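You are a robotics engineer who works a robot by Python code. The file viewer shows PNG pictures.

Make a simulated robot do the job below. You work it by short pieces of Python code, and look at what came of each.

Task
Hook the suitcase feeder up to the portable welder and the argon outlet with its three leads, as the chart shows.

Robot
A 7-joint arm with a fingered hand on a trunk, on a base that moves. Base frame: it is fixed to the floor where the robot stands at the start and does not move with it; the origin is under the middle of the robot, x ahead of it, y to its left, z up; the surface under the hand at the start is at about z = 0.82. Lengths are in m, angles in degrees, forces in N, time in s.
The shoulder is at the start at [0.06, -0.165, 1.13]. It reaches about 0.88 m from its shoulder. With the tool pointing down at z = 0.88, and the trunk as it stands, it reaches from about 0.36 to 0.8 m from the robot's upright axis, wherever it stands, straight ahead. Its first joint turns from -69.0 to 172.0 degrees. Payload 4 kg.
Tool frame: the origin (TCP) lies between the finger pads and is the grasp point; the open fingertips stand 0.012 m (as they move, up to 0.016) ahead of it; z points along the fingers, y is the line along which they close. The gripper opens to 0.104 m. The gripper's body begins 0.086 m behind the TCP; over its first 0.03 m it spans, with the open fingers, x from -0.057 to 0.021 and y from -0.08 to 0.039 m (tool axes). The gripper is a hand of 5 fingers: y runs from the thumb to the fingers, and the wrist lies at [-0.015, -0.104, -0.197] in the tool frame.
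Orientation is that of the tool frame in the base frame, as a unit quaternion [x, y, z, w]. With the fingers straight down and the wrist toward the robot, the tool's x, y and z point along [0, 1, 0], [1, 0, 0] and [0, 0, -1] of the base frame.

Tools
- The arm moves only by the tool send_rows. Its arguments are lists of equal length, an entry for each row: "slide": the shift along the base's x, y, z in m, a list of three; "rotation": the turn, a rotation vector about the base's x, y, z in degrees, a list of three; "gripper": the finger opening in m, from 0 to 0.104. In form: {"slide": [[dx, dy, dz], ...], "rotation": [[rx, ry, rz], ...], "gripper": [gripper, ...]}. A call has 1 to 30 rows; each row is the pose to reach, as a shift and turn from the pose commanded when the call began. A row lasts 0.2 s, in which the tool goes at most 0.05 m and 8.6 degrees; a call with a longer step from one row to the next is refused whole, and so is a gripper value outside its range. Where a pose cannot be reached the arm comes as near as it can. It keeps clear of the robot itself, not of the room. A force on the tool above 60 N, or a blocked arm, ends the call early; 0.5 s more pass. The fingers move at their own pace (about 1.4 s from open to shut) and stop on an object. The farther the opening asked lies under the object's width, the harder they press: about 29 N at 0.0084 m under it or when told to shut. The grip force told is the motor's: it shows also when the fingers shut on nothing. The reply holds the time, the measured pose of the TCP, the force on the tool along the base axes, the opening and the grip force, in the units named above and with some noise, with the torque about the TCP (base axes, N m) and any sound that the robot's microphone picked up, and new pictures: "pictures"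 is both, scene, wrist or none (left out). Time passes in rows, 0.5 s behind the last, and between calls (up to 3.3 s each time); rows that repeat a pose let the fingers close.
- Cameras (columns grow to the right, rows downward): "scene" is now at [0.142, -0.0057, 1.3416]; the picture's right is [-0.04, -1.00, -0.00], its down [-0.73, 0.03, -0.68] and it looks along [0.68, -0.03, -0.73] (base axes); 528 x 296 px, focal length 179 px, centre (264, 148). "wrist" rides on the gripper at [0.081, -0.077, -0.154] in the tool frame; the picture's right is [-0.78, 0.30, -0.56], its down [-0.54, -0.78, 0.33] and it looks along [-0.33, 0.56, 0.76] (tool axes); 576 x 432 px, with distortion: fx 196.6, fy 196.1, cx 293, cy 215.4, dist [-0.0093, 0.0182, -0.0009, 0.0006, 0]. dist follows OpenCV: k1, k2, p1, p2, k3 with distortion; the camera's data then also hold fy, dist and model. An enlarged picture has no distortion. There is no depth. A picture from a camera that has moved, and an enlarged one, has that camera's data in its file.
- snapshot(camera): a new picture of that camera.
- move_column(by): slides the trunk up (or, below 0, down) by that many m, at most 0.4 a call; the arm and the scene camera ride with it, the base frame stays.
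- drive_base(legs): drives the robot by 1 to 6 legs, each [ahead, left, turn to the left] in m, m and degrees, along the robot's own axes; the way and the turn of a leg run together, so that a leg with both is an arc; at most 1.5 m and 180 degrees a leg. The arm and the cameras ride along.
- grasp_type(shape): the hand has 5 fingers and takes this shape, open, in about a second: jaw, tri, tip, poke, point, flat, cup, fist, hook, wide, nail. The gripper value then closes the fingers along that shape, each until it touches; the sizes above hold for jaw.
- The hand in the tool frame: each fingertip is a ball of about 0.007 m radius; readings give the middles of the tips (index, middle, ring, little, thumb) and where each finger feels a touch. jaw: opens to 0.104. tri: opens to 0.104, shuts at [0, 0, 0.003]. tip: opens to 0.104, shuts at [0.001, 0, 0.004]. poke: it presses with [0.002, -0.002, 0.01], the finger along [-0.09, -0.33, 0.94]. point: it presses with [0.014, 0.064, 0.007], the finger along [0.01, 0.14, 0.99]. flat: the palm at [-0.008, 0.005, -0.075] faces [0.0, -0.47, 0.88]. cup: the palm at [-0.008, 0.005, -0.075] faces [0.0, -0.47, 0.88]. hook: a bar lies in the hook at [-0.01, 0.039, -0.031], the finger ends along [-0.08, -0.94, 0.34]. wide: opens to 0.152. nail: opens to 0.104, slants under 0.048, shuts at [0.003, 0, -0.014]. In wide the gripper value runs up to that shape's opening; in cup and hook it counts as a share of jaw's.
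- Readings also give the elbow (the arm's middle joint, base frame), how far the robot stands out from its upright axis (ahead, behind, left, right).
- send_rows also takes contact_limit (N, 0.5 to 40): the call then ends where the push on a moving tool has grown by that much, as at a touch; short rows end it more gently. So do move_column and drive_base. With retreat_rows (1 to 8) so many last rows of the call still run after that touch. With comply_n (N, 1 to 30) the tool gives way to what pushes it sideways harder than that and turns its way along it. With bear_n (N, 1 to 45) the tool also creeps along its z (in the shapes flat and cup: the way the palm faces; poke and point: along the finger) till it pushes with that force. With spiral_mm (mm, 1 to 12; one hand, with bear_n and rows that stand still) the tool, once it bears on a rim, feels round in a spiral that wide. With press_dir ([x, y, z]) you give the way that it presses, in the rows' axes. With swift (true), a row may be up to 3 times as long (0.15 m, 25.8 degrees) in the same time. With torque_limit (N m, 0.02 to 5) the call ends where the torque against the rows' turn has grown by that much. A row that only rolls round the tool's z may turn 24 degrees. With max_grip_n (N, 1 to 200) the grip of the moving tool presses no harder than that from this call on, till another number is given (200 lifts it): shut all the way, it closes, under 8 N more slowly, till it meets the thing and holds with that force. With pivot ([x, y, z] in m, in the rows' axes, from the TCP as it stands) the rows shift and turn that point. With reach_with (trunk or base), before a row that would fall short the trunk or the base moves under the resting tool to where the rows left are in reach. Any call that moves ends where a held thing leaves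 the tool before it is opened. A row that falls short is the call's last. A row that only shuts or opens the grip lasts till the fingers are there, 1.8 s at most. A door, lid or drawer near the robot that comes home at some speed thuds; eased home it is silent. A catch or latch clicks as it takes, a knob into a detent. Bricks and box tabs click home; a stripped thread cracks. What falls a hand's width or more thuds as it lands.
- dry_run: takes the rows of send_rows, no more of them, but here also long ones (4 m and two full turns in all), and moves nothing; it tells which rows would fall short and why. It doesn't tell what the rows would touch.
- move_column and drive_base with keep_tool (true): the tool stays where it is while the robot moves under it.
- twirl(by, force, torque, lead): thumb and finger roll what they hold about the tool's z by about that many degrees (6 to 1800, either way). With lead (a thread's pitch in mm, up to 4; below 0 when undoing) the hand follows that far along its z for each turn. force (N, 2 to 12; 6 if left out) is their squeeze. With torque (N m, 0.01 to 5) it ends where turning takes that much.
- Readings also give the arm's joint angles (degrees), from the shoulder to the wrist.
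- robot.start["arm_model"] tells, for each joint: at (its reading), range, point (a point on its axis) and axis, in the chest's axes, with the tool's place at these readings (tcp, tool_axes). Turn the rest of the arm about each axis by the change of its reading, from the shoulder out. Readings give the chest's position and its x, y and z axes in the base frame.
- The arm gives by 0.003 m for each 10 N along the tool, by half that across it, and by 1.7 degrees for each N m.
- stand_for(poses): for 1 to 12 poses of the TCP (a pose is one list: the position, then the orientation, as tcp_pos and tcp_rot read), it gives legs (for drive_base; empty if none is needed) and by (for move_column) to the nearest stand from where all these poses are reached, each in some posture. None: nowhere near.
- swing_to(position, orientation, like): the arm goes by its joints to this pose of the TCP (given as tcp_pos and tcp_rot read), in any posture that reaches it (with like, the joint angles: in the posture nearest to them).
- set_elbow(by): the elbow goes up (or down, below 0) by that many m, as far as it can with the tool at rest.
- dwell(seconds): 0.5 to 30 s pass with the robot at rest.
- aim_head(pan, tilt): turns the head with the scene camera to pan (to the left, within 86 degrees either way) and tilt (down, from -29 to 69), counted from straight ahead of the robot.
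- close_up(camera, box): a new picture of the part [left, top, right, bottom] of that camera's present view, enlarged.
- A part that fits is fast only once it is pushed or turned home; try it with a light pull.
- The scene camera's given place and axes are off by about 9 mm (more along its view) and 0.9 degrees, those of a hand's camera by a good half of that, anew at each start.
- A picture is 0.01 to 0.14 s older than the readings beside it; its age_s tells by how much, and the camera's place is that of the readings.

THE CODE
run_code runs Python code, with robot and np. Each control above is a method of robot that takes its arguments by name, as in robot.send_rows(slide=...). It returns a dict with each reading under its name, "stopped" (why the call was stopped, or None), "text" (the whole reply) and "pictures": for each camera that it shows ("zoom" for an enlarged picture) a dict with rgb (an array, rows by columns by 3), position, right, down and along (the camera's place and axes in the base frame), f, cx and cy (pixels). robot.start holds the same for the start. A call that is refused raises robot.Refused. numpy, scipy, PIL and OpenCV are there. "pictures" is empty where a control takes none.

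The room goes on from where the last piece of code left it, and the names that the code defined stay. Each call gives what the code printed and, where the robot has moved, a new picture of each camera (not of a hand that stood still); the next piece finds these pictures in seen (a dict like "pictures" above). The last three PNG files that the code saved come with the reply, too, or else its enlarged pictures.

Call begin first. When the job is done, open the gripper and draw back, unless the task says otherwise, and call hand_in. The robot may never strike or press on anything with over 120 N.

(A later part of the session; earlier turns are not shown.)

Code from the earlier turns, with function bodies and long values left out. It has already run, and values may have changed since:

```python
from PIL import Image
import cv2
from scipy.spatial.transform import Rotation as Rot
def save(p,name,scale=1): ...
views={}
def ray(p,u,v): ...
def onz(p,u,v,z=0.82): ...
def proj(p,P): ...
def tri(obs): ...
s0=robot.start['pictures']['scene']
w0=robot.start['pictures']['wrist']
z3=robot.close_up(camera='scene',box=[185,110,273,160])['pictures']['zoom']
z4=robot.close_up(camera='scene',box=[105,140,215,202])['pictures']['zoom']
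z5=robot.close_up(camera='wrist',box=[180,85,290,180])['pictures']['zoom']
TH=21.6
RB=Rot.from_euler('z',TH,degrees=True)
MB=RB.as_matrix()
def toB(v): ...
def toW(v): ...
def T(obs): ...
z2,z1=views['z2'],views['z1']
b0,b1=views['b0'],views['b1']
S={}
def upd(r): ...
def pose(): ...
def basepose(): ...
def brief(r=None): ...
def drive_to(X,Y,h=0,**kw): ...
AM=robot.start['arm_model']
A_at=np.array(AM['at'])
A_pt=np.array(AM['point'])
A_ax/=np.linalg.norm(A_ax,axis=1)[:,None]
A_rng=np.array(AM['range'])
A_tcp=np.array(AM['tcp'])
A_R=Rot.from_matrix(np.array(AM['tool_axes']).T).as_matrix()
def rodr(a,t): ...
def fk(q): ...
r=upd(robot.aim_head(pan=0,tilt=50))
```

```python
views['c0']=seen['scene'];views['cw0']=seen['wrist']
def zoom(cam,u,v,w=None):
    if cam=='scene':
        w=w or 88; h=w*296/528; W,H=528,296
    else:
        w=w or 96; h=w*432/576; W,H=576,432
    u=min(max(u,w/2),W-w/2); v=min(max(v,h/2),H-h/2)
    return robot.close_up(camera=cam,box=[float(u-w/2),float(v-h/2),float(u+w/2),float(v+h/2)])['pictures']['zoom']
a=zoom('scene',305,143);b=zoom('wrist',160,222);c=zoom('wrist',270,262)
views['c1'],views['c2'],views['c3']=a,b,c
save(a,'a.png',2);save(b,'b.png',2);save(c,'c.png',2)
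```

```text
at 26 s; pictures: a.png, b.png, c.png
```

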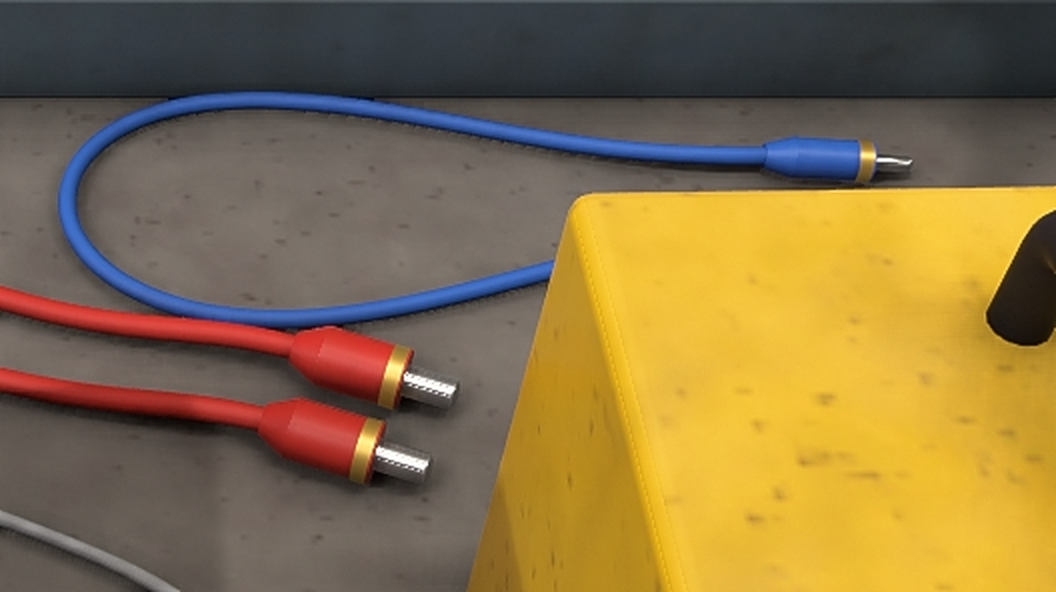

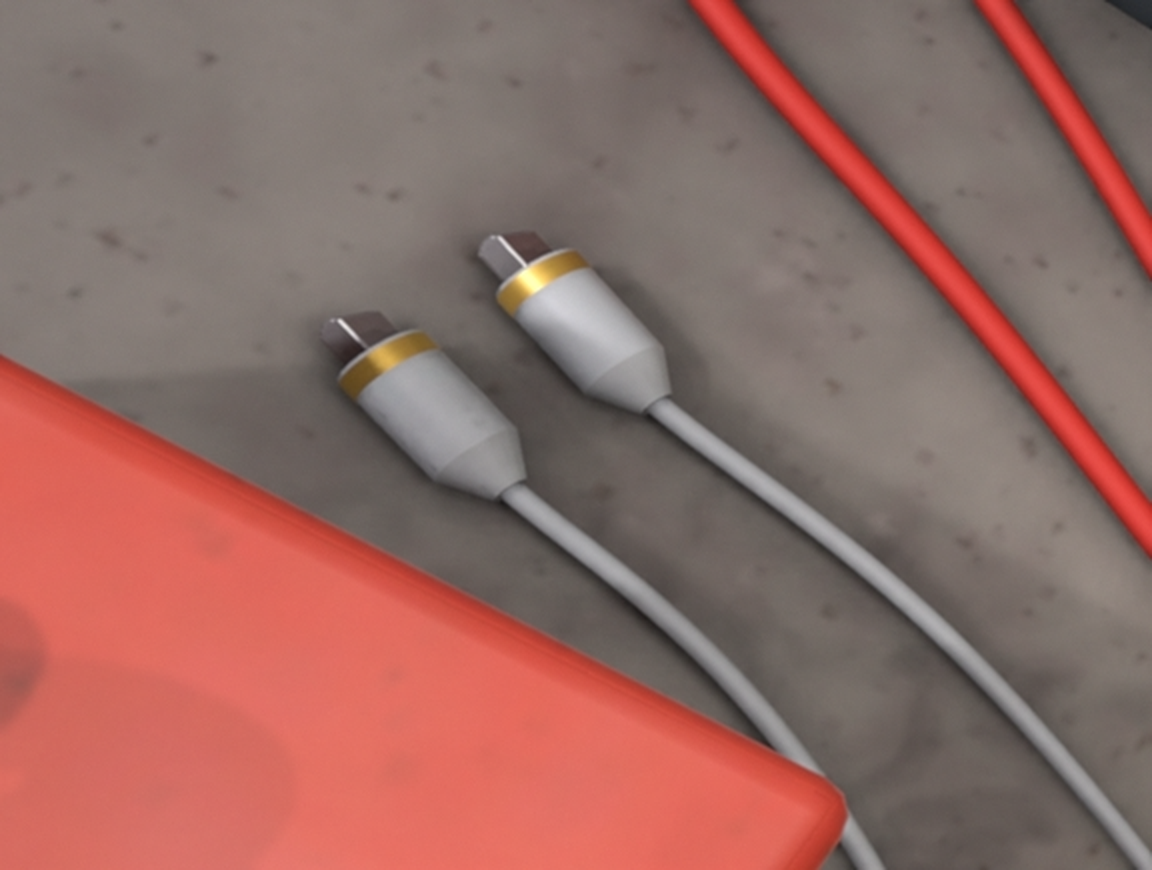

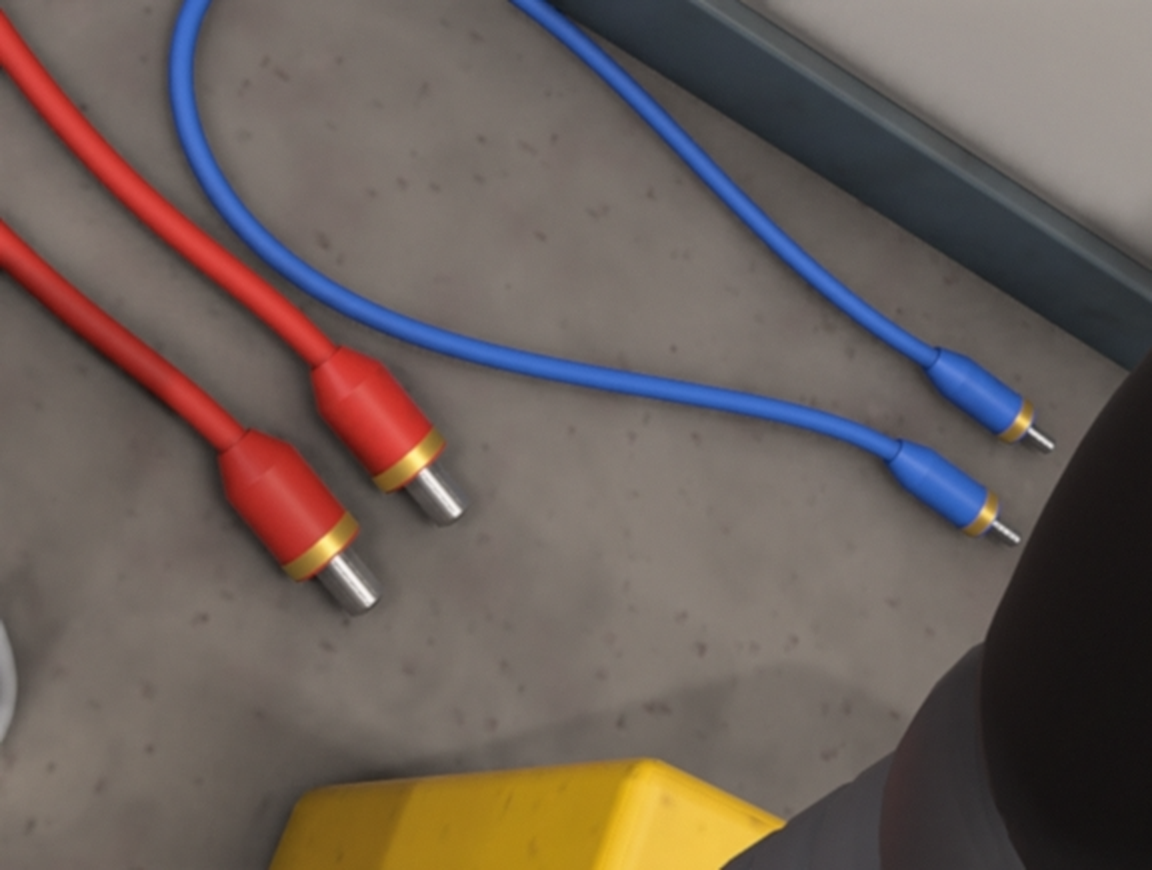

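```python
def Z(p,u,v,z): return toB(onz(p,u/2,v/2,z))
c1,c2,c3=views['c1'],views['c2'],views['c3']
print('red far tip',T([(c1,229,197),(c3,227,257)]),'rear',T([(c1,146,172),(c3,162,179)]))
print('red near tip',T([(c1,214,235),(c3,183,302)]),'rear',T([(c1,130,208),(c3,116,221)]))
print('blue far tip',T([(c1,456,82),(c3,525,223)]),'rear',T([(c1,382,79),(c3,466,179)]))
for n,p,pts in [('g far',c2,[(512,245),(657,407),(498,296),(582,256)]),('g near',c2,[(355,320),(512,492),(340,378),(428,335)]),('r near',c3,[(366,604),(232,442),(286,572),(357,522)]),('b near',c3,[(1018,541),(895,450),(972,535),(995,495)])]:
    P=[Z(p,u,v,.825) for u,v in pts]; print(n,P[0],P[1],'len',np.linalg.norm(P[0]-P[1]).round(4),'dia',np.linalg.norm(P[2]-P[3]).round(4))
def rows_to(p,R=None,g=None,step=0.03,rstep=6.,hold=0,start=None):
    p0,R0=start if start is not None else pose()
    if R is None: R=R0
    if g is None: g=G['g']
    G['g']=g
    d=np.asarray(p,float)-p0; rv=(R*R0.inv()).as_rotvec(degrees=True)
    n=int(max(1,np.ceil(np.linalg.norm(d)/step),np.ceil(np.linalg.norm(rv)/rstep)))
    n=min(n,30-hold)
    fr=[(i+1)/n for i in range(n)]+[1.]*hold
    return dict(slide=[toW(d*f).tolist() for f in fr],rotation=[toW(rv*f).tolist() for f in fr],gripper=[float(g)]*len(fr))
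G={'g':0.104}
def go(p,R=None,g=None,step=0.03,rstep=6.,hold=0,quiet=False,**kw):
    r=upd(robot.send_rows(**rows_to(p,R,g,step,rstep,hold),**kw))
    if not quiet or r['stopped']: brief()
    return r
def rel(d=(0,0,0),rv=(0,0,0),g=None,n=1,hold=0,quiet=False,**kw):
    if g is None: g=G['g']
    G['g']=g
    fr=[(i+1)/n for i in range(n)]+[1.]*hold
    r=upd(robot.send_rows(slide=[toW(np.array(d,float)*f).tolist() for f in fr],rotation=[toW(np.array(rv,float)*f).tolist() for f in fr],gripper=[float(g)]*len(fr),**kw))
    if not quiet or r['stopped']: brief()
    return r
upd(robot.aim_head(pan=0,tilt=10))
ims=[];imw=[]
for sh in ['tri','tip','nail']:
    upd(robot.grasp_type(shape=sh)); print(sh,S['fingertips'])
    for g in [0.045,0.026]:
        rel(g=g,hold=2,quiet=True); print('  ',g,S['width'],S['fingertips'])
    p=robot.snapshot(camera='scene')['pictures']['scene']; uv=proj(p,toW(pose()[0]+[0,0,.06]))
    ims.append(zoom('scene',uv[0],uv[1],210)['rgb'][:,130:400]); imw.append(zoom('wrist',340,260,240)['rgb'])
Image.fromarray(np.hstack(ims)).resize((1620,592)).save('a.png');Image.fromarray(np.hstack(imw)).save('b.png')
```

```text
red far tip (array([ 0.6067, -0.3633,  0.8242]), [0.0001, 0.0001]) rear (array([ 0.6304, -0.2992,  0.8269]), [0.0004, 0.0004])
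red near tip (array([ 0.5675, -0.3469,  0.8263]), [0.0003, 0.0003]) rear (array([ 0.5922, -0.2837,  0.8283]), [0.0003, 0.0003])
blue far tip (array([ 0.7422, -0.5816,  0.8197]), [0.0024, 0.0024]) rear (array([ 0.7492, -0.5196,  0.8166]), [0.003, 0.003])
g far [0.6242 0.0608 0.825 ] [0.604  0.0071 0.825 ] len 0.0574 dia 0.0226
g near [0.5866 0.076  0.825 ] [0.566  0.0209 0.825 ] len 0.0589 dia 0.022
r near [ 0.5679 -0.3476  0.825 ] [ 0.5933 -0.2849  0.825 ] len 0.0676 dia 0.0281
b near [ 0.6995 -0.5785  0.825 ] [ 0.7058 -0.515   0.825 ] len 0.0639 dia 0.0194
tri [[0.0097, 0.0579, 0.0032], [-0.0094, 0.0591, 0.0041], [-0.0252, -0.0072, -0.052], [-0.036, -0.009, -0.0553], [-0.0002, -0.0595, 0.0029]]
   0.045 0.0438 [[0.0084, 0.0303, 0.0037], [-0.0095, 0.029, 0.004], [-0.0245, -0.0069, -0.0549], [-0.037, -0.0072, -0.062], [-0.0009, -0.0296, 0.0028]]
   0.026 0.0259 [[0.0089, 0.0201, 0.0047], [-0.0091, 0.0197, 0.0043], [-0.0245, -0.0069, -0.0549], [-0.0354, -0.0079, -0.0616], [0.0007, -0.0208, 0.0032]]
tip [[0.0011, 0.0581, 0.0029], [-0.0088, -0.0041, -0.0453], [-0.0245, -0.0069, -0.0549], [-0.0354, -0.0079, -0.0616], [-0.0003, -0.0578, 0.0018]]
   0.045 0.0448 [[-0.0004, 0.029, 0.0037], [-0.0089, -0.0044, -0.0468], [-0.0245, -0.0069, -0.0549], [-0.0354, -0.0079, -0.0616], [0.0002, -0.0301, 0.0037]]
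   0.026 0.0265 [[0.0, 0.0195, 0.004], [-0.0089, -0.0044, -0.0468], [-0.0245, -0.0069, -0.0549], [-0.0354, -0.0079, -0.0616], [-0.0003, -0.0205, 0.0034]]
nail [[-0.0005, 0.0583, 0.0024], [-0.0089, -0.0044, -0.0468], [-0.0245, -0.0069, -0.0549], [-0.0354, -0.0079, -0.0616], [0.0, -0.0587, 0.0014]]
   0.045 0.0448 [[0.0014, 0.0294, -0.0148], [-0.0089, -0.0044, -0.0468], [-0.0245, -0.0069, -0.0549], [-0.0375, -0.008, -0.0609], [0.0006, -0.0293, -0.015]]
   0.026 0.0261 [[0.0023, 0.0202, -0.0141], [-0.0089, -0.0044, -0.0468], [-0.0245, -0.0069, -0.0549], [-0.0359, -0.0076, -0.0606], [0.0025, -0.0212, -0.0151]]
at 42 s; pictures: scene, wrist, a.png, b.png
```

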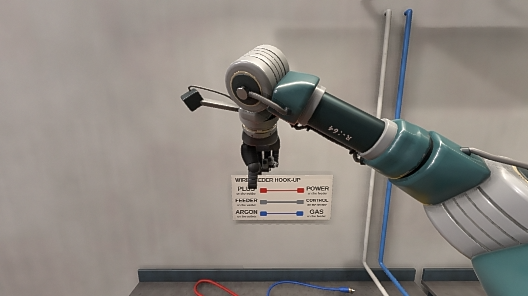

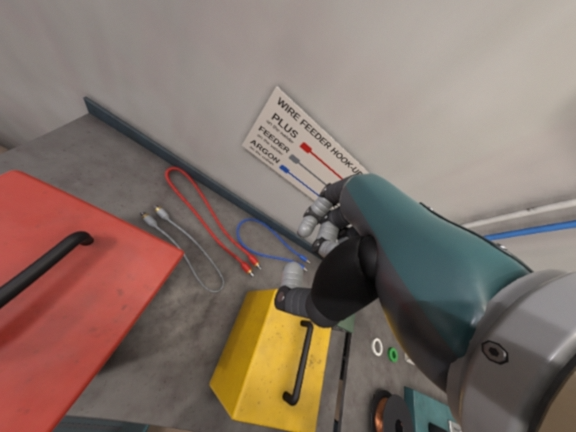

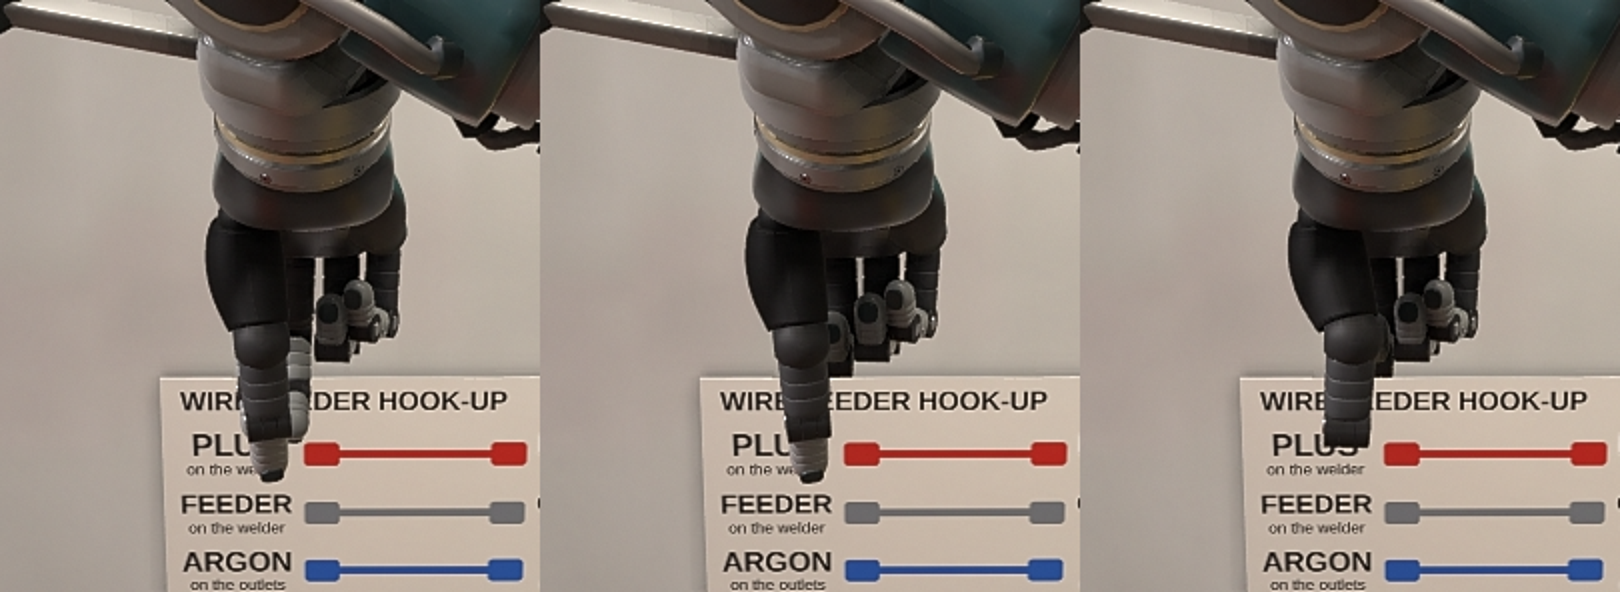

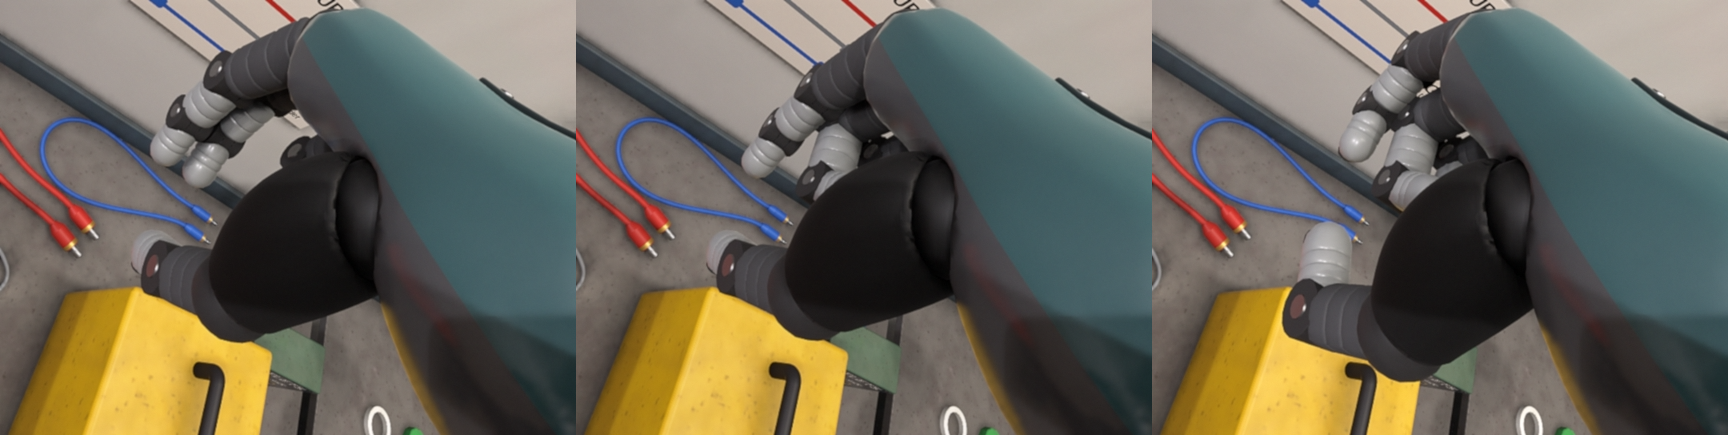

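```python
import time
ZT=0.81
BOX={'welder':([0.212,-0.096,ZT],[0.482,0.183,1.087]),'whandle':([0.25,0.03,1.08],[0.45,0.058,1.135]),
 'feeder':([0.242,-0.586,ZT],[0.515,-0.353,1.04]),'fhandle':([0.28,-0.485,1.03],[0.48,-0.455,1.088]),
 'outlet':([0.526,-0.744,ZT],[0.597,-0.588,0.965]),'pipes':([0.59,-0.73,0.88],[0.8,-0.64,0.95]),'pipes2':([0.75,-0.73,0.88],[0.8,-0.64,1.8]),
 'bench':([0.147,-2.5,0.77],[0.8,0.375,ZT]),'rim':([0.772,-0.87,ZT],[0.8,0.375,0.87]),'wall':([0.795,-3,0],[1.2,3,3])}
def sdbox(P,lo,hi):
    lo=np.array(lo);hi=np.array(hi);d=np.maximum(lo-P,P-hi)
    return np.linalg.norm(np.maximum(d,0),axis=1)+np.minimum(d.max(1),0)
def handpts(w):
    h=w/2
    L=[('thumb',[0,-h-.007,.003],.007),('thumb',[0,-h-.018,-.022],.011),('thumbb',[.002,-max(.04,h*.5+.03),-.06],.02),
    ('idx',[.009,h+.007,.004],.007),('mid',[-.009,h+.007,.004],.007),('idx2',[.012,h*.6+.03,-.04],.01),('mid2',[-.009,h*.6+.03,-.04],.01),
    ('ring',[-.03,.028,-.042],.01),('little',[-.048,.024,-.05],.01),('kn',[.01,.028,-.085],.014),('kn',[-.044,.024,-.088],.014),
    ('palm',[-.017,-.02,-.105],.04),('palm',[-.015,-.062,-.142],.042),('wrist',[-.015,-.104,-.197],.052),('cam',[.085,-.082,-.162],.027),('camarm',[.04,-.09,-.17],.012)]
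    return [l[0] for l in L],np.array([l[1] for l in L]),np.array([l[2] for l in L])
def chestRt(base):
    return Rot.from_euler('z',base[2],degrees=True).as_matrix(),np.array([base[0],base[1],base[3]])
def clear(q,base,w=0.04,skip=('thumb','idx','mid'),top=3):
    p,R,pts,axs=fk(q); Rc,tc=chestRt(base)
    n,P,r=handpts(w); P=P@R.T+p; n=list(n); P=list(P); r=list(r)
    for f in np.linspace(0,1,6):
        P.append(pts[1]*(1-f)+pts[3]*f); r.append(.065); n.append('upper')
        P.append(pts[3]*(1-f)+pts[5]*f); r.append(.062-.012*f); n.append('fore')
    P=np.array(P)@Rc.T+tc; r=np.array(r); out=[]
    for k,(lo,hi) in BOX.items():
        d=sdbox(P,lo,hi)-r
        for i in range(len(n)):
            if n[i] in skip and k=='bench': d[i]=9
        i=int(d.argmin()); out.append((round(float(d[i]),3),k,n[i]))
    return sorted(out)[:top]
def ik(p,R,base,q0,it=80):
    Rc,tc=chestRt(base); pt=(np.asarray(p)-tc)@Rc; Rt=Rc.T@R.as_matrix(); q=np.array(q0,float)
    for _ in range(it):
        a,Ra,pts,axs=fk(q); e=np.r_[pt-a,Rot.from_matrix(Rt@Ra.T).as_rotvec()*.3]
        if np.linalg.norm(e)<2e-4: break
        J=np.vstack([np.cross(axs,a-pts).T,axs.T*.3])
        dq=np.degrees(J.T@np.linalg.solve(J@J.T+1e-4*np.eye(6),e)); m=np.abs(dq).max()
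        if m>15: dq*=15/m
        q=np.clip(q+dq,A_rng[:,0]+1,A_rng[:,1]-1)
    return q,np.linalg.norm(e)
def margin(q): return float(np.minimum(q-A_rng[:,0],A_rng[:,1]-q).min())
def grip_R(yaw,tilt=0,roll=0):
    # plug axis heading yaw (bench), index side toward the tip; tilt leans the hand back; roll>0 leans it to the right
    R0=Rot.from_matrix(np.array([[1,0,0],[0,-1,0],[0,0,-1.]]).T)
    return Rot.from_euler('z',yaw,degrees=True)*Rot.from_euler('x',roll,degrees=True)*Rot.from_euler('y',-tilt,degrees=True)*R0
def simpath(wps,base=None,q0=None,w=0.04,start=None,verbose=True):
    base=base if base is not None else basepose(); q=np.array(q0 if q0 is not None else S['joint angles'],float); p0,R0=start or pose()
    for p,R in wps:
        p=np.array(p,float); rv=(R*R0.inv()).as_rotvec(); n=int(max(2,np.linalg.norm(p-p0)/.02,np.linalg.norm(rv)/.1)); worst=(9,);em=0;mm=999
        for f in np.linspace(0,1,n+1)[1:]:
            q,e=ik(p0+(p-p0)*f,Rot.from_rotvec(rv*f)*R0,base,q); em=max(em,e); mm=min(mm,margin(q)); worst=min(worst,clear(q,base,w)[0])
        if verbose: print(p,'err %.4f'%em,'margin %.0f'%mm,'worst',worst,'q',q.round(0),clear(q,base,w,top=2))
        p0,R0=p,R
    return q
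def dry(p,R):
    rows=rows_to(p,R,G['g']); r=robot.dry_run(**rows); print(r['text'] if isinstance(r,dict) else r)
print(grip_R(90).as_matrix().round(2).T, grip_R(0,30).as_matrix().round(2).T,grip_R(0,30,30).as_matrix().round(2).T)
q=S['joint angles']; Rc,tc=chestRt(basepose()); print(Rc@fk(q)[0]+tc,pose()[0],clear(q,basepose()))
CAL=[([0.5,-0.2,1.22],grip_R(90)),([0.45,-0.22,1.15],grip_R(45,10)),([0.42,-0.26,1.12],grip_R(0,30)),([0.42,-0.26,1.15],grip_R(-30,30,20)),([0.45,-0.26,1.15],grip_R(0,55,30))]
simpath(CAL)
```

```text
[[ 0.  1.  0.]
 [ 1. -0.  0.]
 [ 0.  0. -1.]] [[ 0.87  0.    0.5 ]
 [ 0.   -1.    0.  ]
 [ 0.5   0.   -0.87]] [[ 0.87 -0.25  0.43]
 [-0.   -0.87 -0.5 ]
 [ 0.5   0.43 -0.75]]
[ 0.4496 -0.1731  1.412 ] [ 0.4525 -0.1742  1.4086] [(0.253, 'fhandle', 'upper'), (0.27, 'feeder', 'upper'), (0.294, 'wall', 'mid2')]
[ 0.5  -0.2   1.22] err 0.0000 margin 11 worst (0.159, 'welder', 'idx') q [ 102.   29.  -81.  101. -112.   91. -109.] [(0.159, 'welder', 'idx'), (0.184, 'fhandle', 'upper')]
[ 0.45 -0.22  1.15] err 0.0000 margin 4 worst (0.114, 'welder', 'thumb') q [  95.   27.  -85.  113. -118.  111.  -53.] [(0.114, 'welder', 'thumb'), (0.143, 'feeder', 'mid')]
[ 0.42 -0.26  1.12] err 0.0002 margin 1 worst (0.091, 'feeder', 'mid') q [ 107.   21. -106.  118. -104.  114.   12.] [(0.091, 'feeder', 'mid'), (0.125, 'welder', 'thumb')]
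[ 0.42 -0.26  1.15] err 0.0002 margin 1 worst (0.094, 'feeder', 'mid') q [106.  24. -97. 111. -90. 113.  38.] [(0.114, 'feeder', 'mid'), (0.151, 'welder', 'thumb')]
[ 0.45 -0.26  1.15] err 0.0000 margin 5 worst (0.104, 'feeder', 'mid2') q [ 106.   33. -104.  129. -123.  100.   37.] [(0.104, 'feeder', 'mid2'), (0.148, 'fhandle', 'idx2')]
at 42 s; pictures: none, as the robot has not moved
```

```python
upd(robot.grasp_type(shape='tri')); G['g']=0.104
upd(robot.move_column(by=0.1))
upd(robot.aim_head(pan=0,tilt=45))
calw=[];cals=[]
def tiles(cam,nx,ny):
    W,H=(528,296) if cam=='scene' else (576,432)
    out=[]
    for j in range(ny):
        for i in range(nx):
            out.append(robot.close_up(camera=cam,box=[W*i/nx,H*j/ny,W*(i+1)/nx,H*(j+1)/ny])['pictures']['zoom'])
    return out
fullw=[];fulls=[]
t0=time.time()
for p,R in CAL:
    go(p,R,g=0.04,hold=2)
    if S['stopped']: break
    fullw.append(robot.snapshot(camera='wrist')['pictures']['wrist']); fulls.append(robot.snapshot(camera='scene')['pictures']['scene'])
    calw.append(tiles('wrist',3,3))
print(time.time()-t0)
def sheet(ps,name,cols=3):
    ims=[np.asarray(p['rgb'] if isinstance(p,dict) else p) for p in ps]
    while len(ims)%cols: ims.append(np.zeros_like(ims[0]))
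    Image.fromarray(np.vstack([np.hstack(ims[i:i+cols]) for i in range(0,len(ims),cols)]).astype(np.uint8)).save(name)
sheet(fullw,'a.png');sheet(fulls,'b.png')
```

```text
t 49.5 stop None | p [ 0.5011 -0.1983  1.2177] x [-0.004  1.     0.002] y [ 1.     0.004 -0.001] z [-0.001  0.002 -1.   ]
  F [-1.8  0.5 -0.3] T [-0.01  0.    0.02] w 0.0401 g 0.0 q [96.0, 30.6, -90.8, 106.2, -120.5, 81.9, -102.0] base [-0.063 -0.201  0.165  1.38 ]
  >> mean force: [0.4, 0.14, -0.38]
  >> joints allow a turn about the tool's z of: [300.0, -50.0]
t 51.6 stop None | p [ 0.4475 -0.2219  1.1524] x [0.699 0.693 0.176] y [ 0.704 -0.71   0.001] z [ 0.125  0.123 -0.984]
  F [-0.4 -0.5  0.3] T [ 0.01 -0.   -0.02] w 0.0401 g 0.0 q [89.8, 26.8, -97.4, 114.8, -126.4, 102.8, -44.9] base [-0.064 -0.2    0.165  1.388]
  >> mean force: [0.19, 0.29, -0.44]
  >> joints allow a turn about the tool's z of: [240.0, -100.0]
t 54.0 stop None | p [ 0.4203 -0.2587  1.122 ] x [0.87  0.001 0.493] y [ 0.002 -1.    -0.002] z [ 0.493  0.003 -0.87 ]
  F [ 0.  -0.2  0.4] T [-0.01  0.01  0.  ] w 0.0401 g 0.1 q [101.9, 14.4, -121.1, 114.7, -109.6, 102.2, 20.8] base [-0.063 -0.201  0.165  1.388]
  >> mean force: [-0.18, -0.36, -0.16]
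  >> joints allow a turn about the tool's z of: [190.0, -80.0]
t 56.3 stop None | p [ 0.4206 -0.2608  1.1482] x [ 0.663 -0.582  0.471] y [-0.474 -0.813 -0.338] z [ 0.58   0.001 -0.815]
  F [ 0.5 -0.1 -0.5] T [-0.06 -0.03  0.  ] w 0.0401 g 0.0 q [100.7, 21.2, -110.6, 111.9, -98.0, 100.3, 44.3] base [-0.063 -0.201  0.165  1.388]
  >> mean force: [-0.19, 0.04, -0.15]
  >> joints allow a turn about the tool's z of: [160.0, -110.0]
t 58.4 stop None | p [ 0.4478 -0.261   1.1495] x [ 0.575 -0.41   0.708] y [ 0.004 -0.864 -0.504] z [ 0.818  0.293 -0.494]
  F [ 0.7 -0.2  1.2] T [-0.01  0.04 -0.01] w 0.0401 g 0.0 q [101.1, 27.3, -121.8, 127.1, -135.6, 91.7, 50.0] base [-0.063 -0.2    0.165  1.389]
  >> mean force: [-0.1, 0.43, 0.05]
  >> joints allow a turn about the tool's z of: [240.0, -60.0]
66.73191452026367
at 58 s; pictures: scene, wrist, a.png, b.png
```

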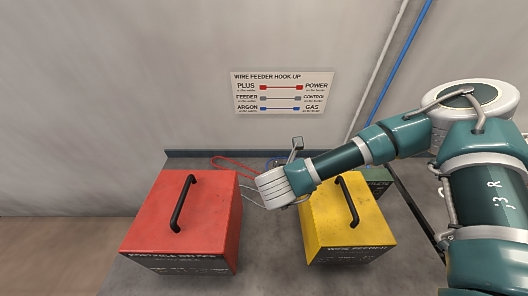

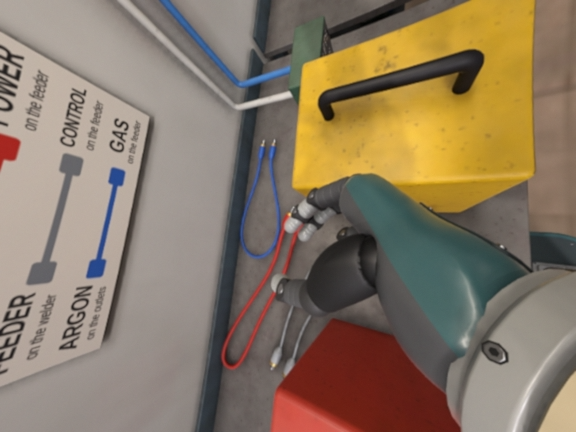

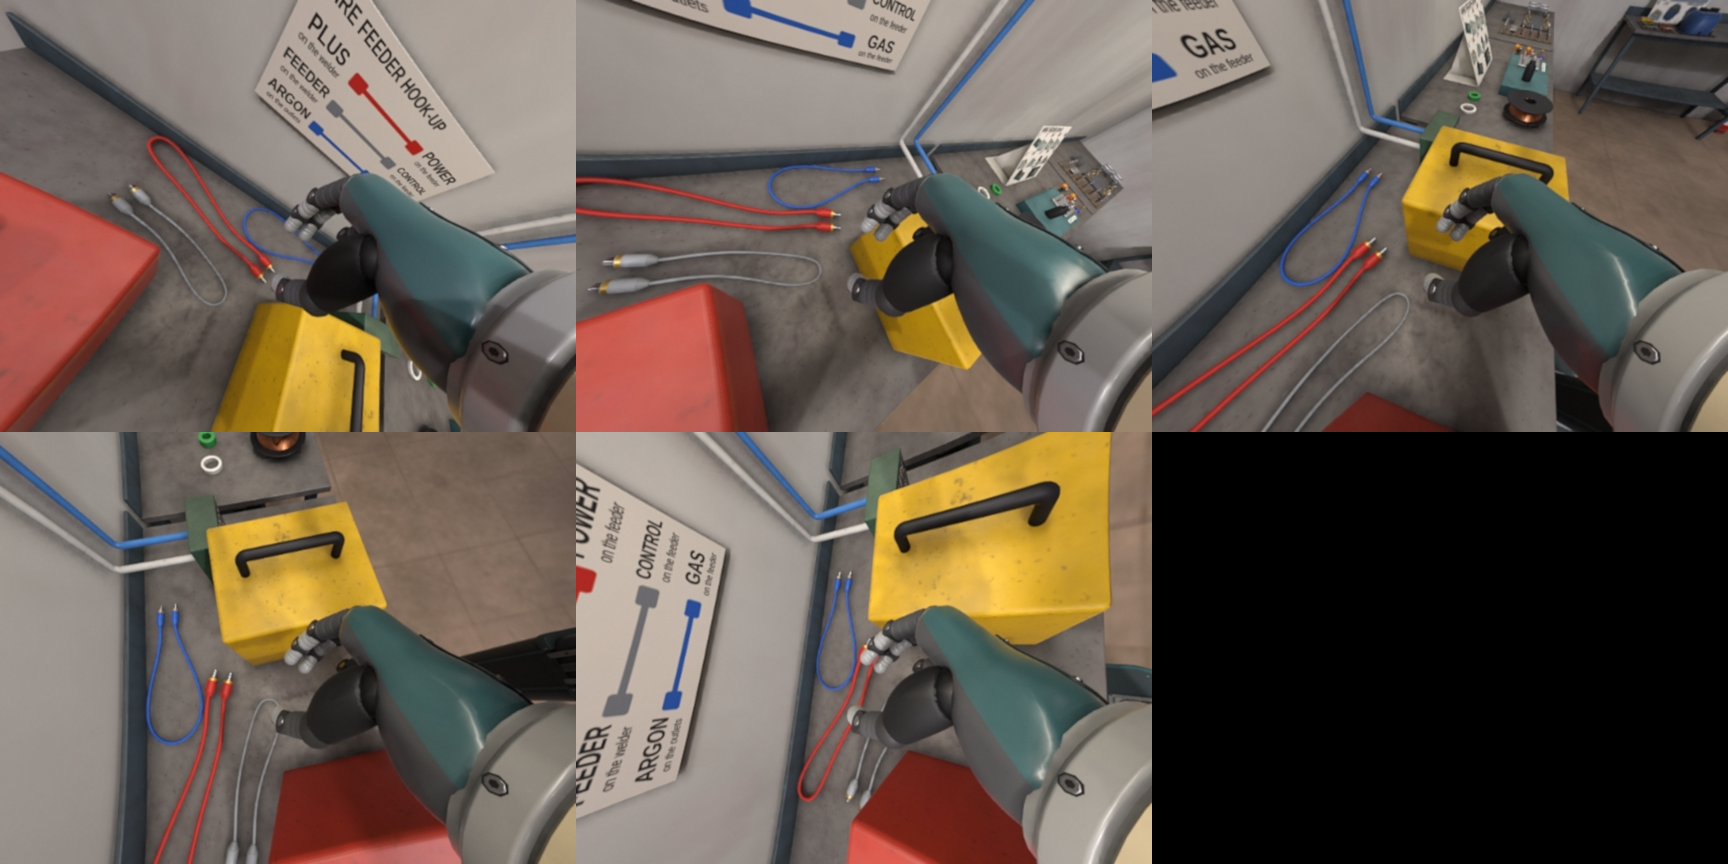

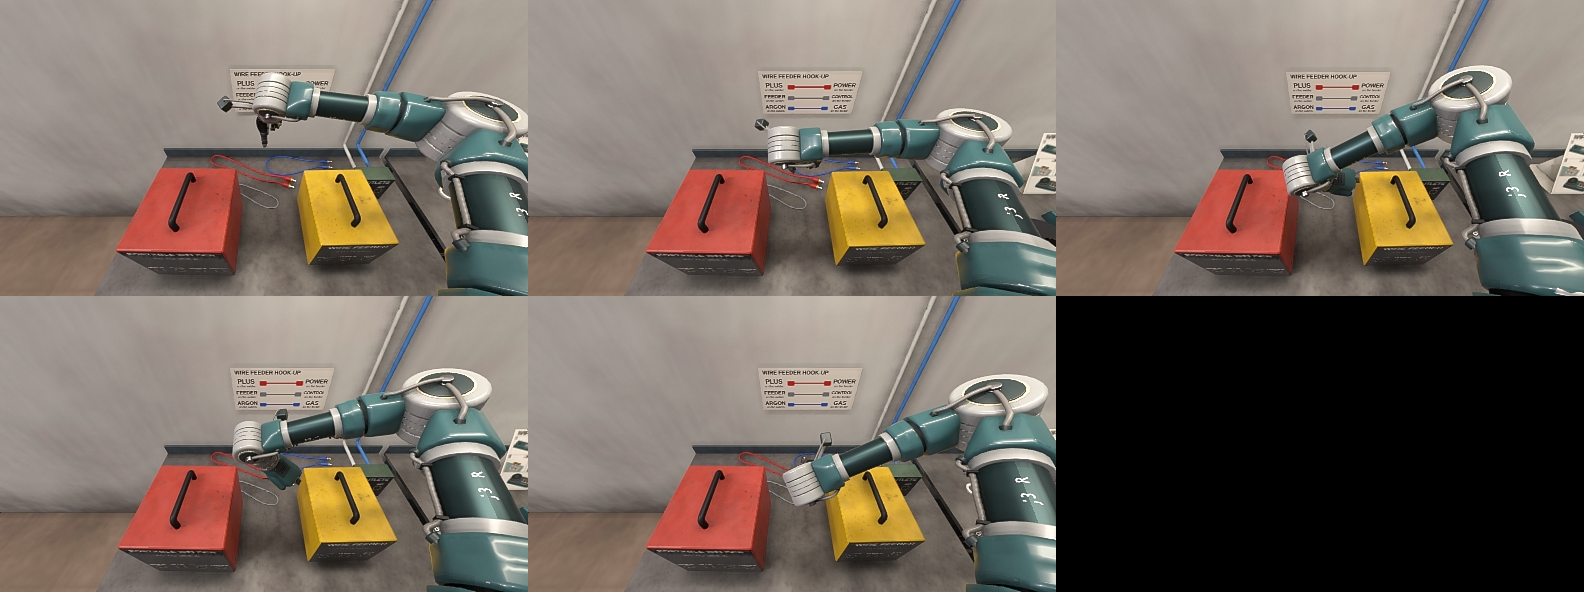

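```python
cals=[]
for pan,tilt in [(0,45),(30,60),(-25,25)]:
    upd(robot.aim_head(pan=pan,tilt=tilt)); upd(robot.dwell(seconds=0.5))
    cals.append(tiles('scene',3,3))
def rectify(ps,O,U,V,nu,nv,res):
    uu,vv=np.meshgrid(np.arange(nu),np.arange(nv))
    P=toW(np.array(O)+uu.reshape(-1,1)*res*np.array(U)+vv.reshape(-1,1)*res*np.array(V))
    out=np.zeros((nv,nu,3),np.uint8); idx=-np.ones((nv,nu),int); best=np.full((nv,nu),0.)
    for k,p in enumerate(ps):
        dep=((P-p['position'])@p['along']).reshape(nv,nu)
        q={a:b for a,b in p.items()}
        uv=proj(q,P).astype(np.float32); H,W=p['rgb'].shape[:2]
        mu=uv[:,0].reshape(nv,nu);mv=uv[:,1].reshape(nv,nu)
        m=np.minimum(np.minimum(mu,W-1-mu),np.minimum(mv,H-1-mv))+1; m[dep<0.02]=-1
        im=cv2.remap(np.asarray(p['rgb']).astype(np.uint8),mu,mv,cv2.INTER_LINEAR)
        s=m>best; out[s]=im[s]; idx[s]=k; best[s]=m[s]
    return out,idx
PL={'table':([0.78,0.2,0.812],[0,-1,0],[-1,0,0],900,630,0.001),'wall':([0.795,0.0,1.32],[0,-1,0],[0,0,-1],520,340,0.001),
 'ftop':([0.52,-0.35,1.035],[0,-1,0],[-1,0,0],480,560,0.0005),'wtop':([0.49,0.19,1.085],[0,-1,0],[-1,0,0],420,420,0.0007)}
allv=calw+cals
RECT={k:[rectify(v,*a) for v in allv] for k,a in PL.items()}
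sheet([cv2.resize(r[0],None,fx=.5,fy=.5,interpolation=cv2.INTER_AREA) for r in RECT['table']],'a.png',4)
sheet([cv2.resize(r[0],None,fx=.7,fy=.7,interpolation=cv2.INTER_AREA) for r in RECT['wall']],'b.png',4)
print({k:v for k,v in calw[0][0].items() if k!='rgb'});print({k:v for k,v in calw[0][4].items() if k!='rgb'})
```

```text
{'position': array([0.4383, 0.0465, 1.3718]), 'right': array([ 0.564 , -0.6114,  0.555 ]), 'down': array([-0.5237, -0.7845, -0.332 ]), 'along': array([ 0.6385, -0.1033, -0.7627]), 'f': 596.5, 'cx': 857.5, 'cy': 638.9, 'age_s': 0.109}
{'position': array([0.4383, 0.0465, 1.3718]), 'right': array([ 0.564 , -0.6114,  0.555 ]), 'down': array([-0.5237, -0.7845, -0.332 ]), 'along': array([ 0.6385, -0.1033, -0.7627]), 'f': 588.9, 'cx': 303.1, 'cy': 215.3, 'age_s': 0.109}
at 64 s; pictures: scene, wrist, a.png, b.png
```

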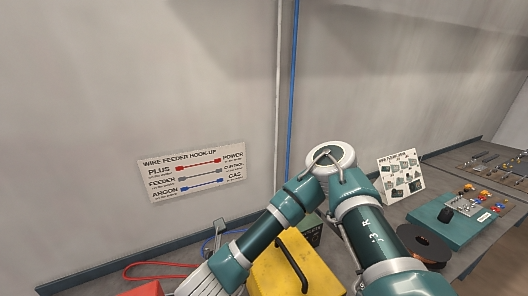

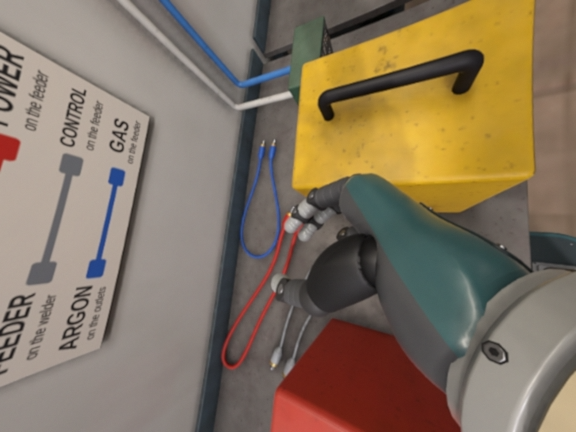

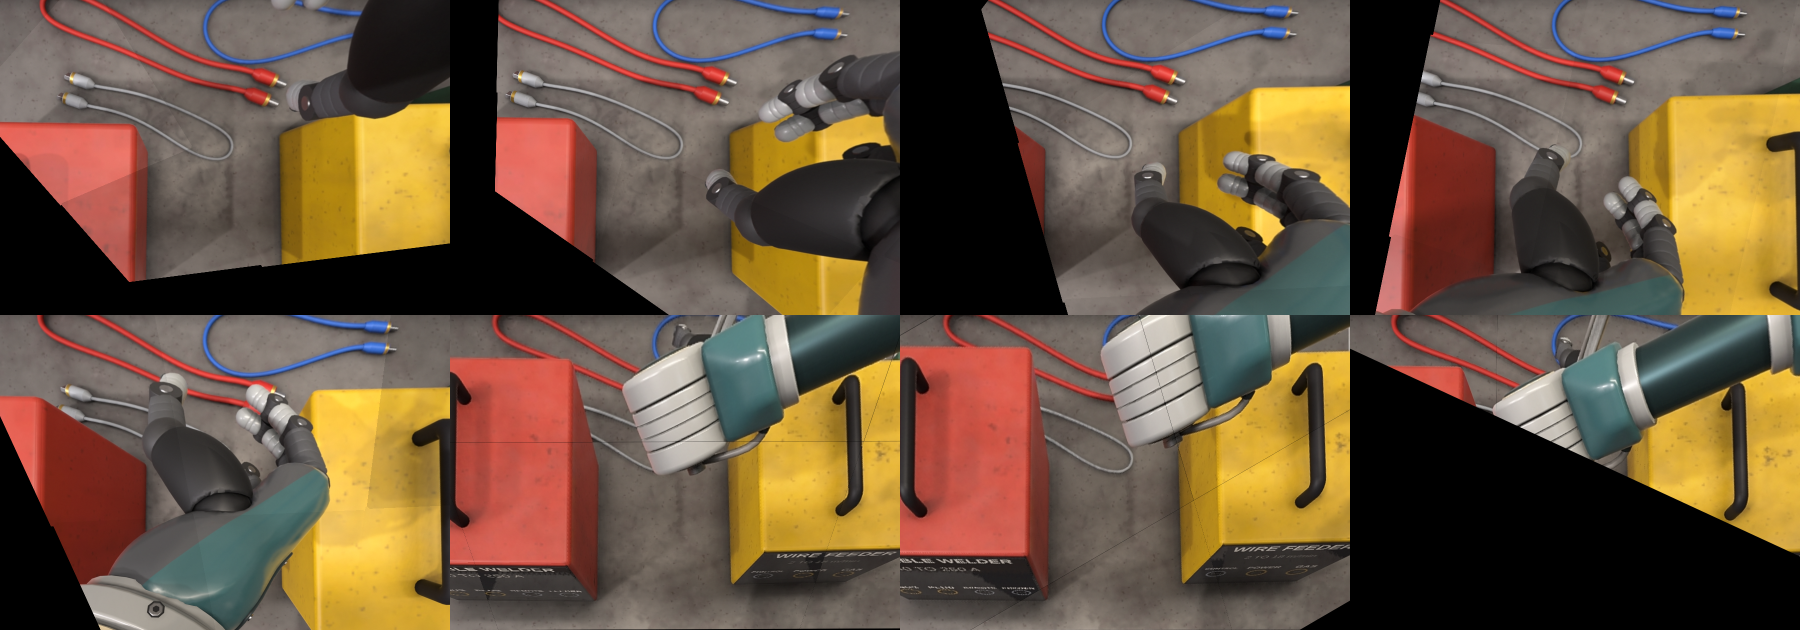

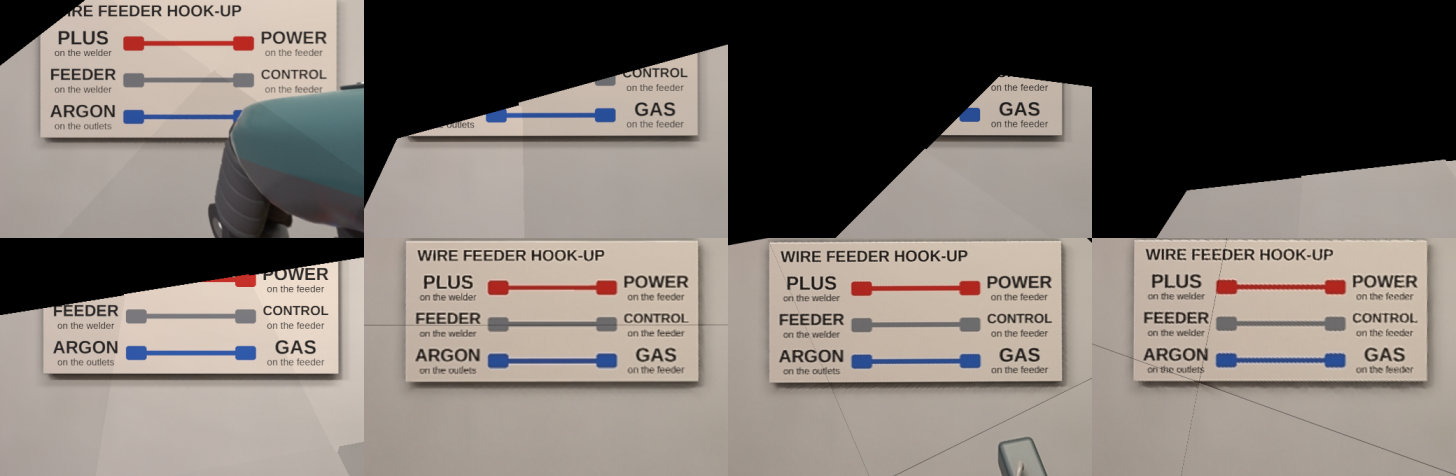

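```python
from scipy.optimize import least_squares
def hp(im):
    g=cv2.cvtColor(im,cv2.COLOR_RGB2GRAY).astype(np.float32); g=np.log(g+10)
    return cv2.GaussianBlur(g,(0,0),1.2)-cv2.GaussianBlur(g,(0,0),5)
def tracks_for(RECTk,a,hw=16,sr=16,thr=0.75):
    O,U,V,nu,nv,res=a; H=[hp(r[0]) for r in RECTk]; valid=[cv2.erode((r[1]>=0).astype(np.uint8),np.ones((2*hw+9,2*hw+9),np.uint8)) for r in RECTk]
    out=[];used=[]
    for i in range(len(H)):
        c=cv2.goodFeaturesToTrack(H[i],300,0.001,14,mask=valid[i],blockSize=9)
        if c is None: continue
        for x,y in c[:,0].astype(int):
            if min(x,y)<hw+sr+1 or x>nu-hw-sr-2 or y>nv-hw-sr-2: continue
            if used and np.min(np.abs(np.array(used)-[x,y]).max(1))<12: continue
            t=H[i][y-hw:y+hw+1,x-hw:x+hw+1]; ob=[(i,x,y)]
            for j in range(len(H)):
                if j==i or not valid[j][y,x]: continue
                m=cv2.matchTemplate(H[j][y-hw-sr:y+hw+sr+1,x-hw-sr:x+hw+sr+1],t,cv2.TM_CCOEFF_NORMED)
                _,mx,_,(a1,b1)=cv2.minMaxLoc(m)
                if mx<thr or min(a1,b1)<1 or max(a1,b1)>2*sr-1: continue
                m2=m.copy(); m2[max(0,b1-4):b1+5,max(0,a1-4):a1+5]=0
                if m2.max()>mx-0.2: continue
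                dx=.5*(m[b1,a1-1]-m[b1,a1+1])/(m[b1,a1-1]-2*mx+m[b1,a1+1]); dy=.5*(m[b1-1,a1]-m[b1+1,a1])/(m[b1-1,a1]-2*mx+m[b1+1,a1])
                ob.append((j,x+a1-sr+dx,y+b1-sr+dy))
            if len(ob)>=3:
                used.append([x,y]); out.append([(j,toW(np.array(O)+u*res*np.array(U)+v*res*np.array(V))) for j,u,v in ob])
    return out
TR=[];TK=[]
for k in PL:
    t=tracks_for(RECT[k],PL[k]); print(k,len(t)); TR+=t; TK+=[k]*len(t)
def camRt(p): 
    M=np.array([p['right'],p['down'],p['along']]).T
    return Rot.from_matrix(M).as_matrix(),np.array(p['position'],float)
VR=[camRt(v[4]) for v in allv]; VC=[0]*len(calw)+[1]*len(cals)
oi=np.array([i for i,t in enumerate(TR) for _ in t]); ov=np.array([j for t in TR for j,_ in t])
od=np.array([VR[j][0].T@(P-VR[j][1]) for t in TR for j,P in t]); od/=np.linalg.norm(od,axis=1)[:,None]
def solve_pts(x,wt):
    Rs=[];ts=[]
    for j,(R,t) in enumerate(VR):
        d=x[6*VC[j]:6*VC[j]+6]+x[12+6*j:18+6*j]
        Rs.append(R@Rot.from_rotvec(d[:3]).as_matrix()); ts.append(t+R@d[3:])
    Rs=np.array(Rs);ts=np.array(ts); D=np.einsum('nij,nj->ni',Rs[ov],od); O=ts[ov]
    M=(np.eye(3)-D[:,:,None]*D[:,None,:]); Mw=M*wt[:,None,None]
    A=np.zeros((len(TR),3,3));b=np.zeros((len(TR),3)); np.add.at(A,oi,Mw); np.add.at(b,oi,np.einsum('nij,nj->ni',Mw,O))
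    A+=1e-6*np.eye(3); b+=1e-6*X0
    X=np.linalg.solve(A,b[...,None])[...,0]; v=X[oi]-O
    return X,np.einsum('nij,nj->ni',M,v)/np.linalg.norm(v,axis=1)[:,None]
X0=np.array([t[0][1] for t in TR])
pri=np.r_[[.006]*3,[.004]*3,[.01]*3,[.007]*3,np.tile([.0007]*3+[.0004]*3,len(VR))]
x=np.zeros(len(pri)); wt=np.ones(len(oi))
for it in range(5):
    s=least_squares(lambda x:np.r_[(solve_pts(x,wt)[1]*np.sqrt(wt)[:,None]).ravel()/.001,x/pri],x,x_scale=pri); x=s.x
    X,e=solve_pts(x,wt); en=np.linalg.norm(e,axis=1); wt=1/(1+(en/.001)**2)**2
    print(it,np.median(en),np.degrees(x[:3]),x[3:6],np.degrees(x[6:9]),x[9:12])
sd=np.sqrt(np.diag(np.linalg.inv(s.jac.T@s.jac))); print('sd',np.degrees(sd[:3]),sd[3:6],np.degrees(sd[6:9]),sd[9:12]); print(x[12:].reshape(-1,6)*1000); print(np.bincount(ov))
XB=toB(X);TKa=np.array(TK)
for k in PL:
    if (TKa==k).sum(): print(k,np.percentile(XB[TKa==k][:,0 if k=='wall' else 2],[10,25,50,75,90]))
```

```text
table 98
wall 84
ftop 105
wtop 4
0 0.00015422217815451818 [-0.024  -0.1303 -0.1089] [0.001  0.0007 0.0088] [0.5322 0.222  0.1134] [-0.0018  0.0046 -0.0014]
1 0.0001465805380270295 [-0.0242 -0.1277 -0.107 ] [0.0009 0.0007 0.0088] [0.5345 0.2212 0.1166] [-0.0018  0.0046 -0.0014]
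2 0.000144082885374803 [-0.0243 -0.1271 -0.107 ] [0.0009 0.0007 0.0088] [0.5362 0.2203 0.1166] [-0.0018  0.0046 -0.0014]
3 0.00014393368903793083 [-0.0245 -0.1266 -0.107 ] [0.0009 0.0007 0.0088] [0.5374 0.2197 0.1165] [-0.0018  0.0046 -0.0014]
4 0.00014294742031180222 [-0.0246 -0.1262 -0.107 ] [0.0009 0.0007 0.0088] [0.5383 0.2192 0.1164] [-0.0018  0.0046 -0.0014]
sd [0.0347 0.03   0.063 ] [0.0004 0.0003 0.0008] [0.0461 0.0457 0.0609] [0.0005 0.0007 0.0009]
[[-0.5012  0.1017  0.1879  0.0975 -0.1318 -0.7376]
 [ 0.1391 -0.4416  0.5154  0.3321 -0.0331  0.1415]
 [ 0.9801 -0.1542 -0.9351 -0.1841 -0.1625  0.4675]
 [ 0.0929 -0.1465  0.0093 -0.4438 -0.7416 -0.1108]
 [-0.7168  0.6107  0.1972  0.2077  1.0755  0.327 ]
 [-0.0229  0.1885  0.0085 -0.0048  0.0769  0.0325]
 [ 0.2316  0.0336  0.1832 -0.0429 -0.1169  0.2049]
 [-0.1626 -0.2033 -0.1818  0.042   0.0551 -0.2419]]
[208 110 107 130 145 199 198 159]
table [0.8178 0.8183 0.8186 0.8205 0.8342]
wall [0.7957 0.7958 0.796  0.7962 0.7968]
ftop [1.0387 1.0389 1.039  1.0392 1.0398]
wtop [1.0889 1.0889 1.089  1.0892 1.0892]
at 64 s; pictures: none, as the robot has not moved
```

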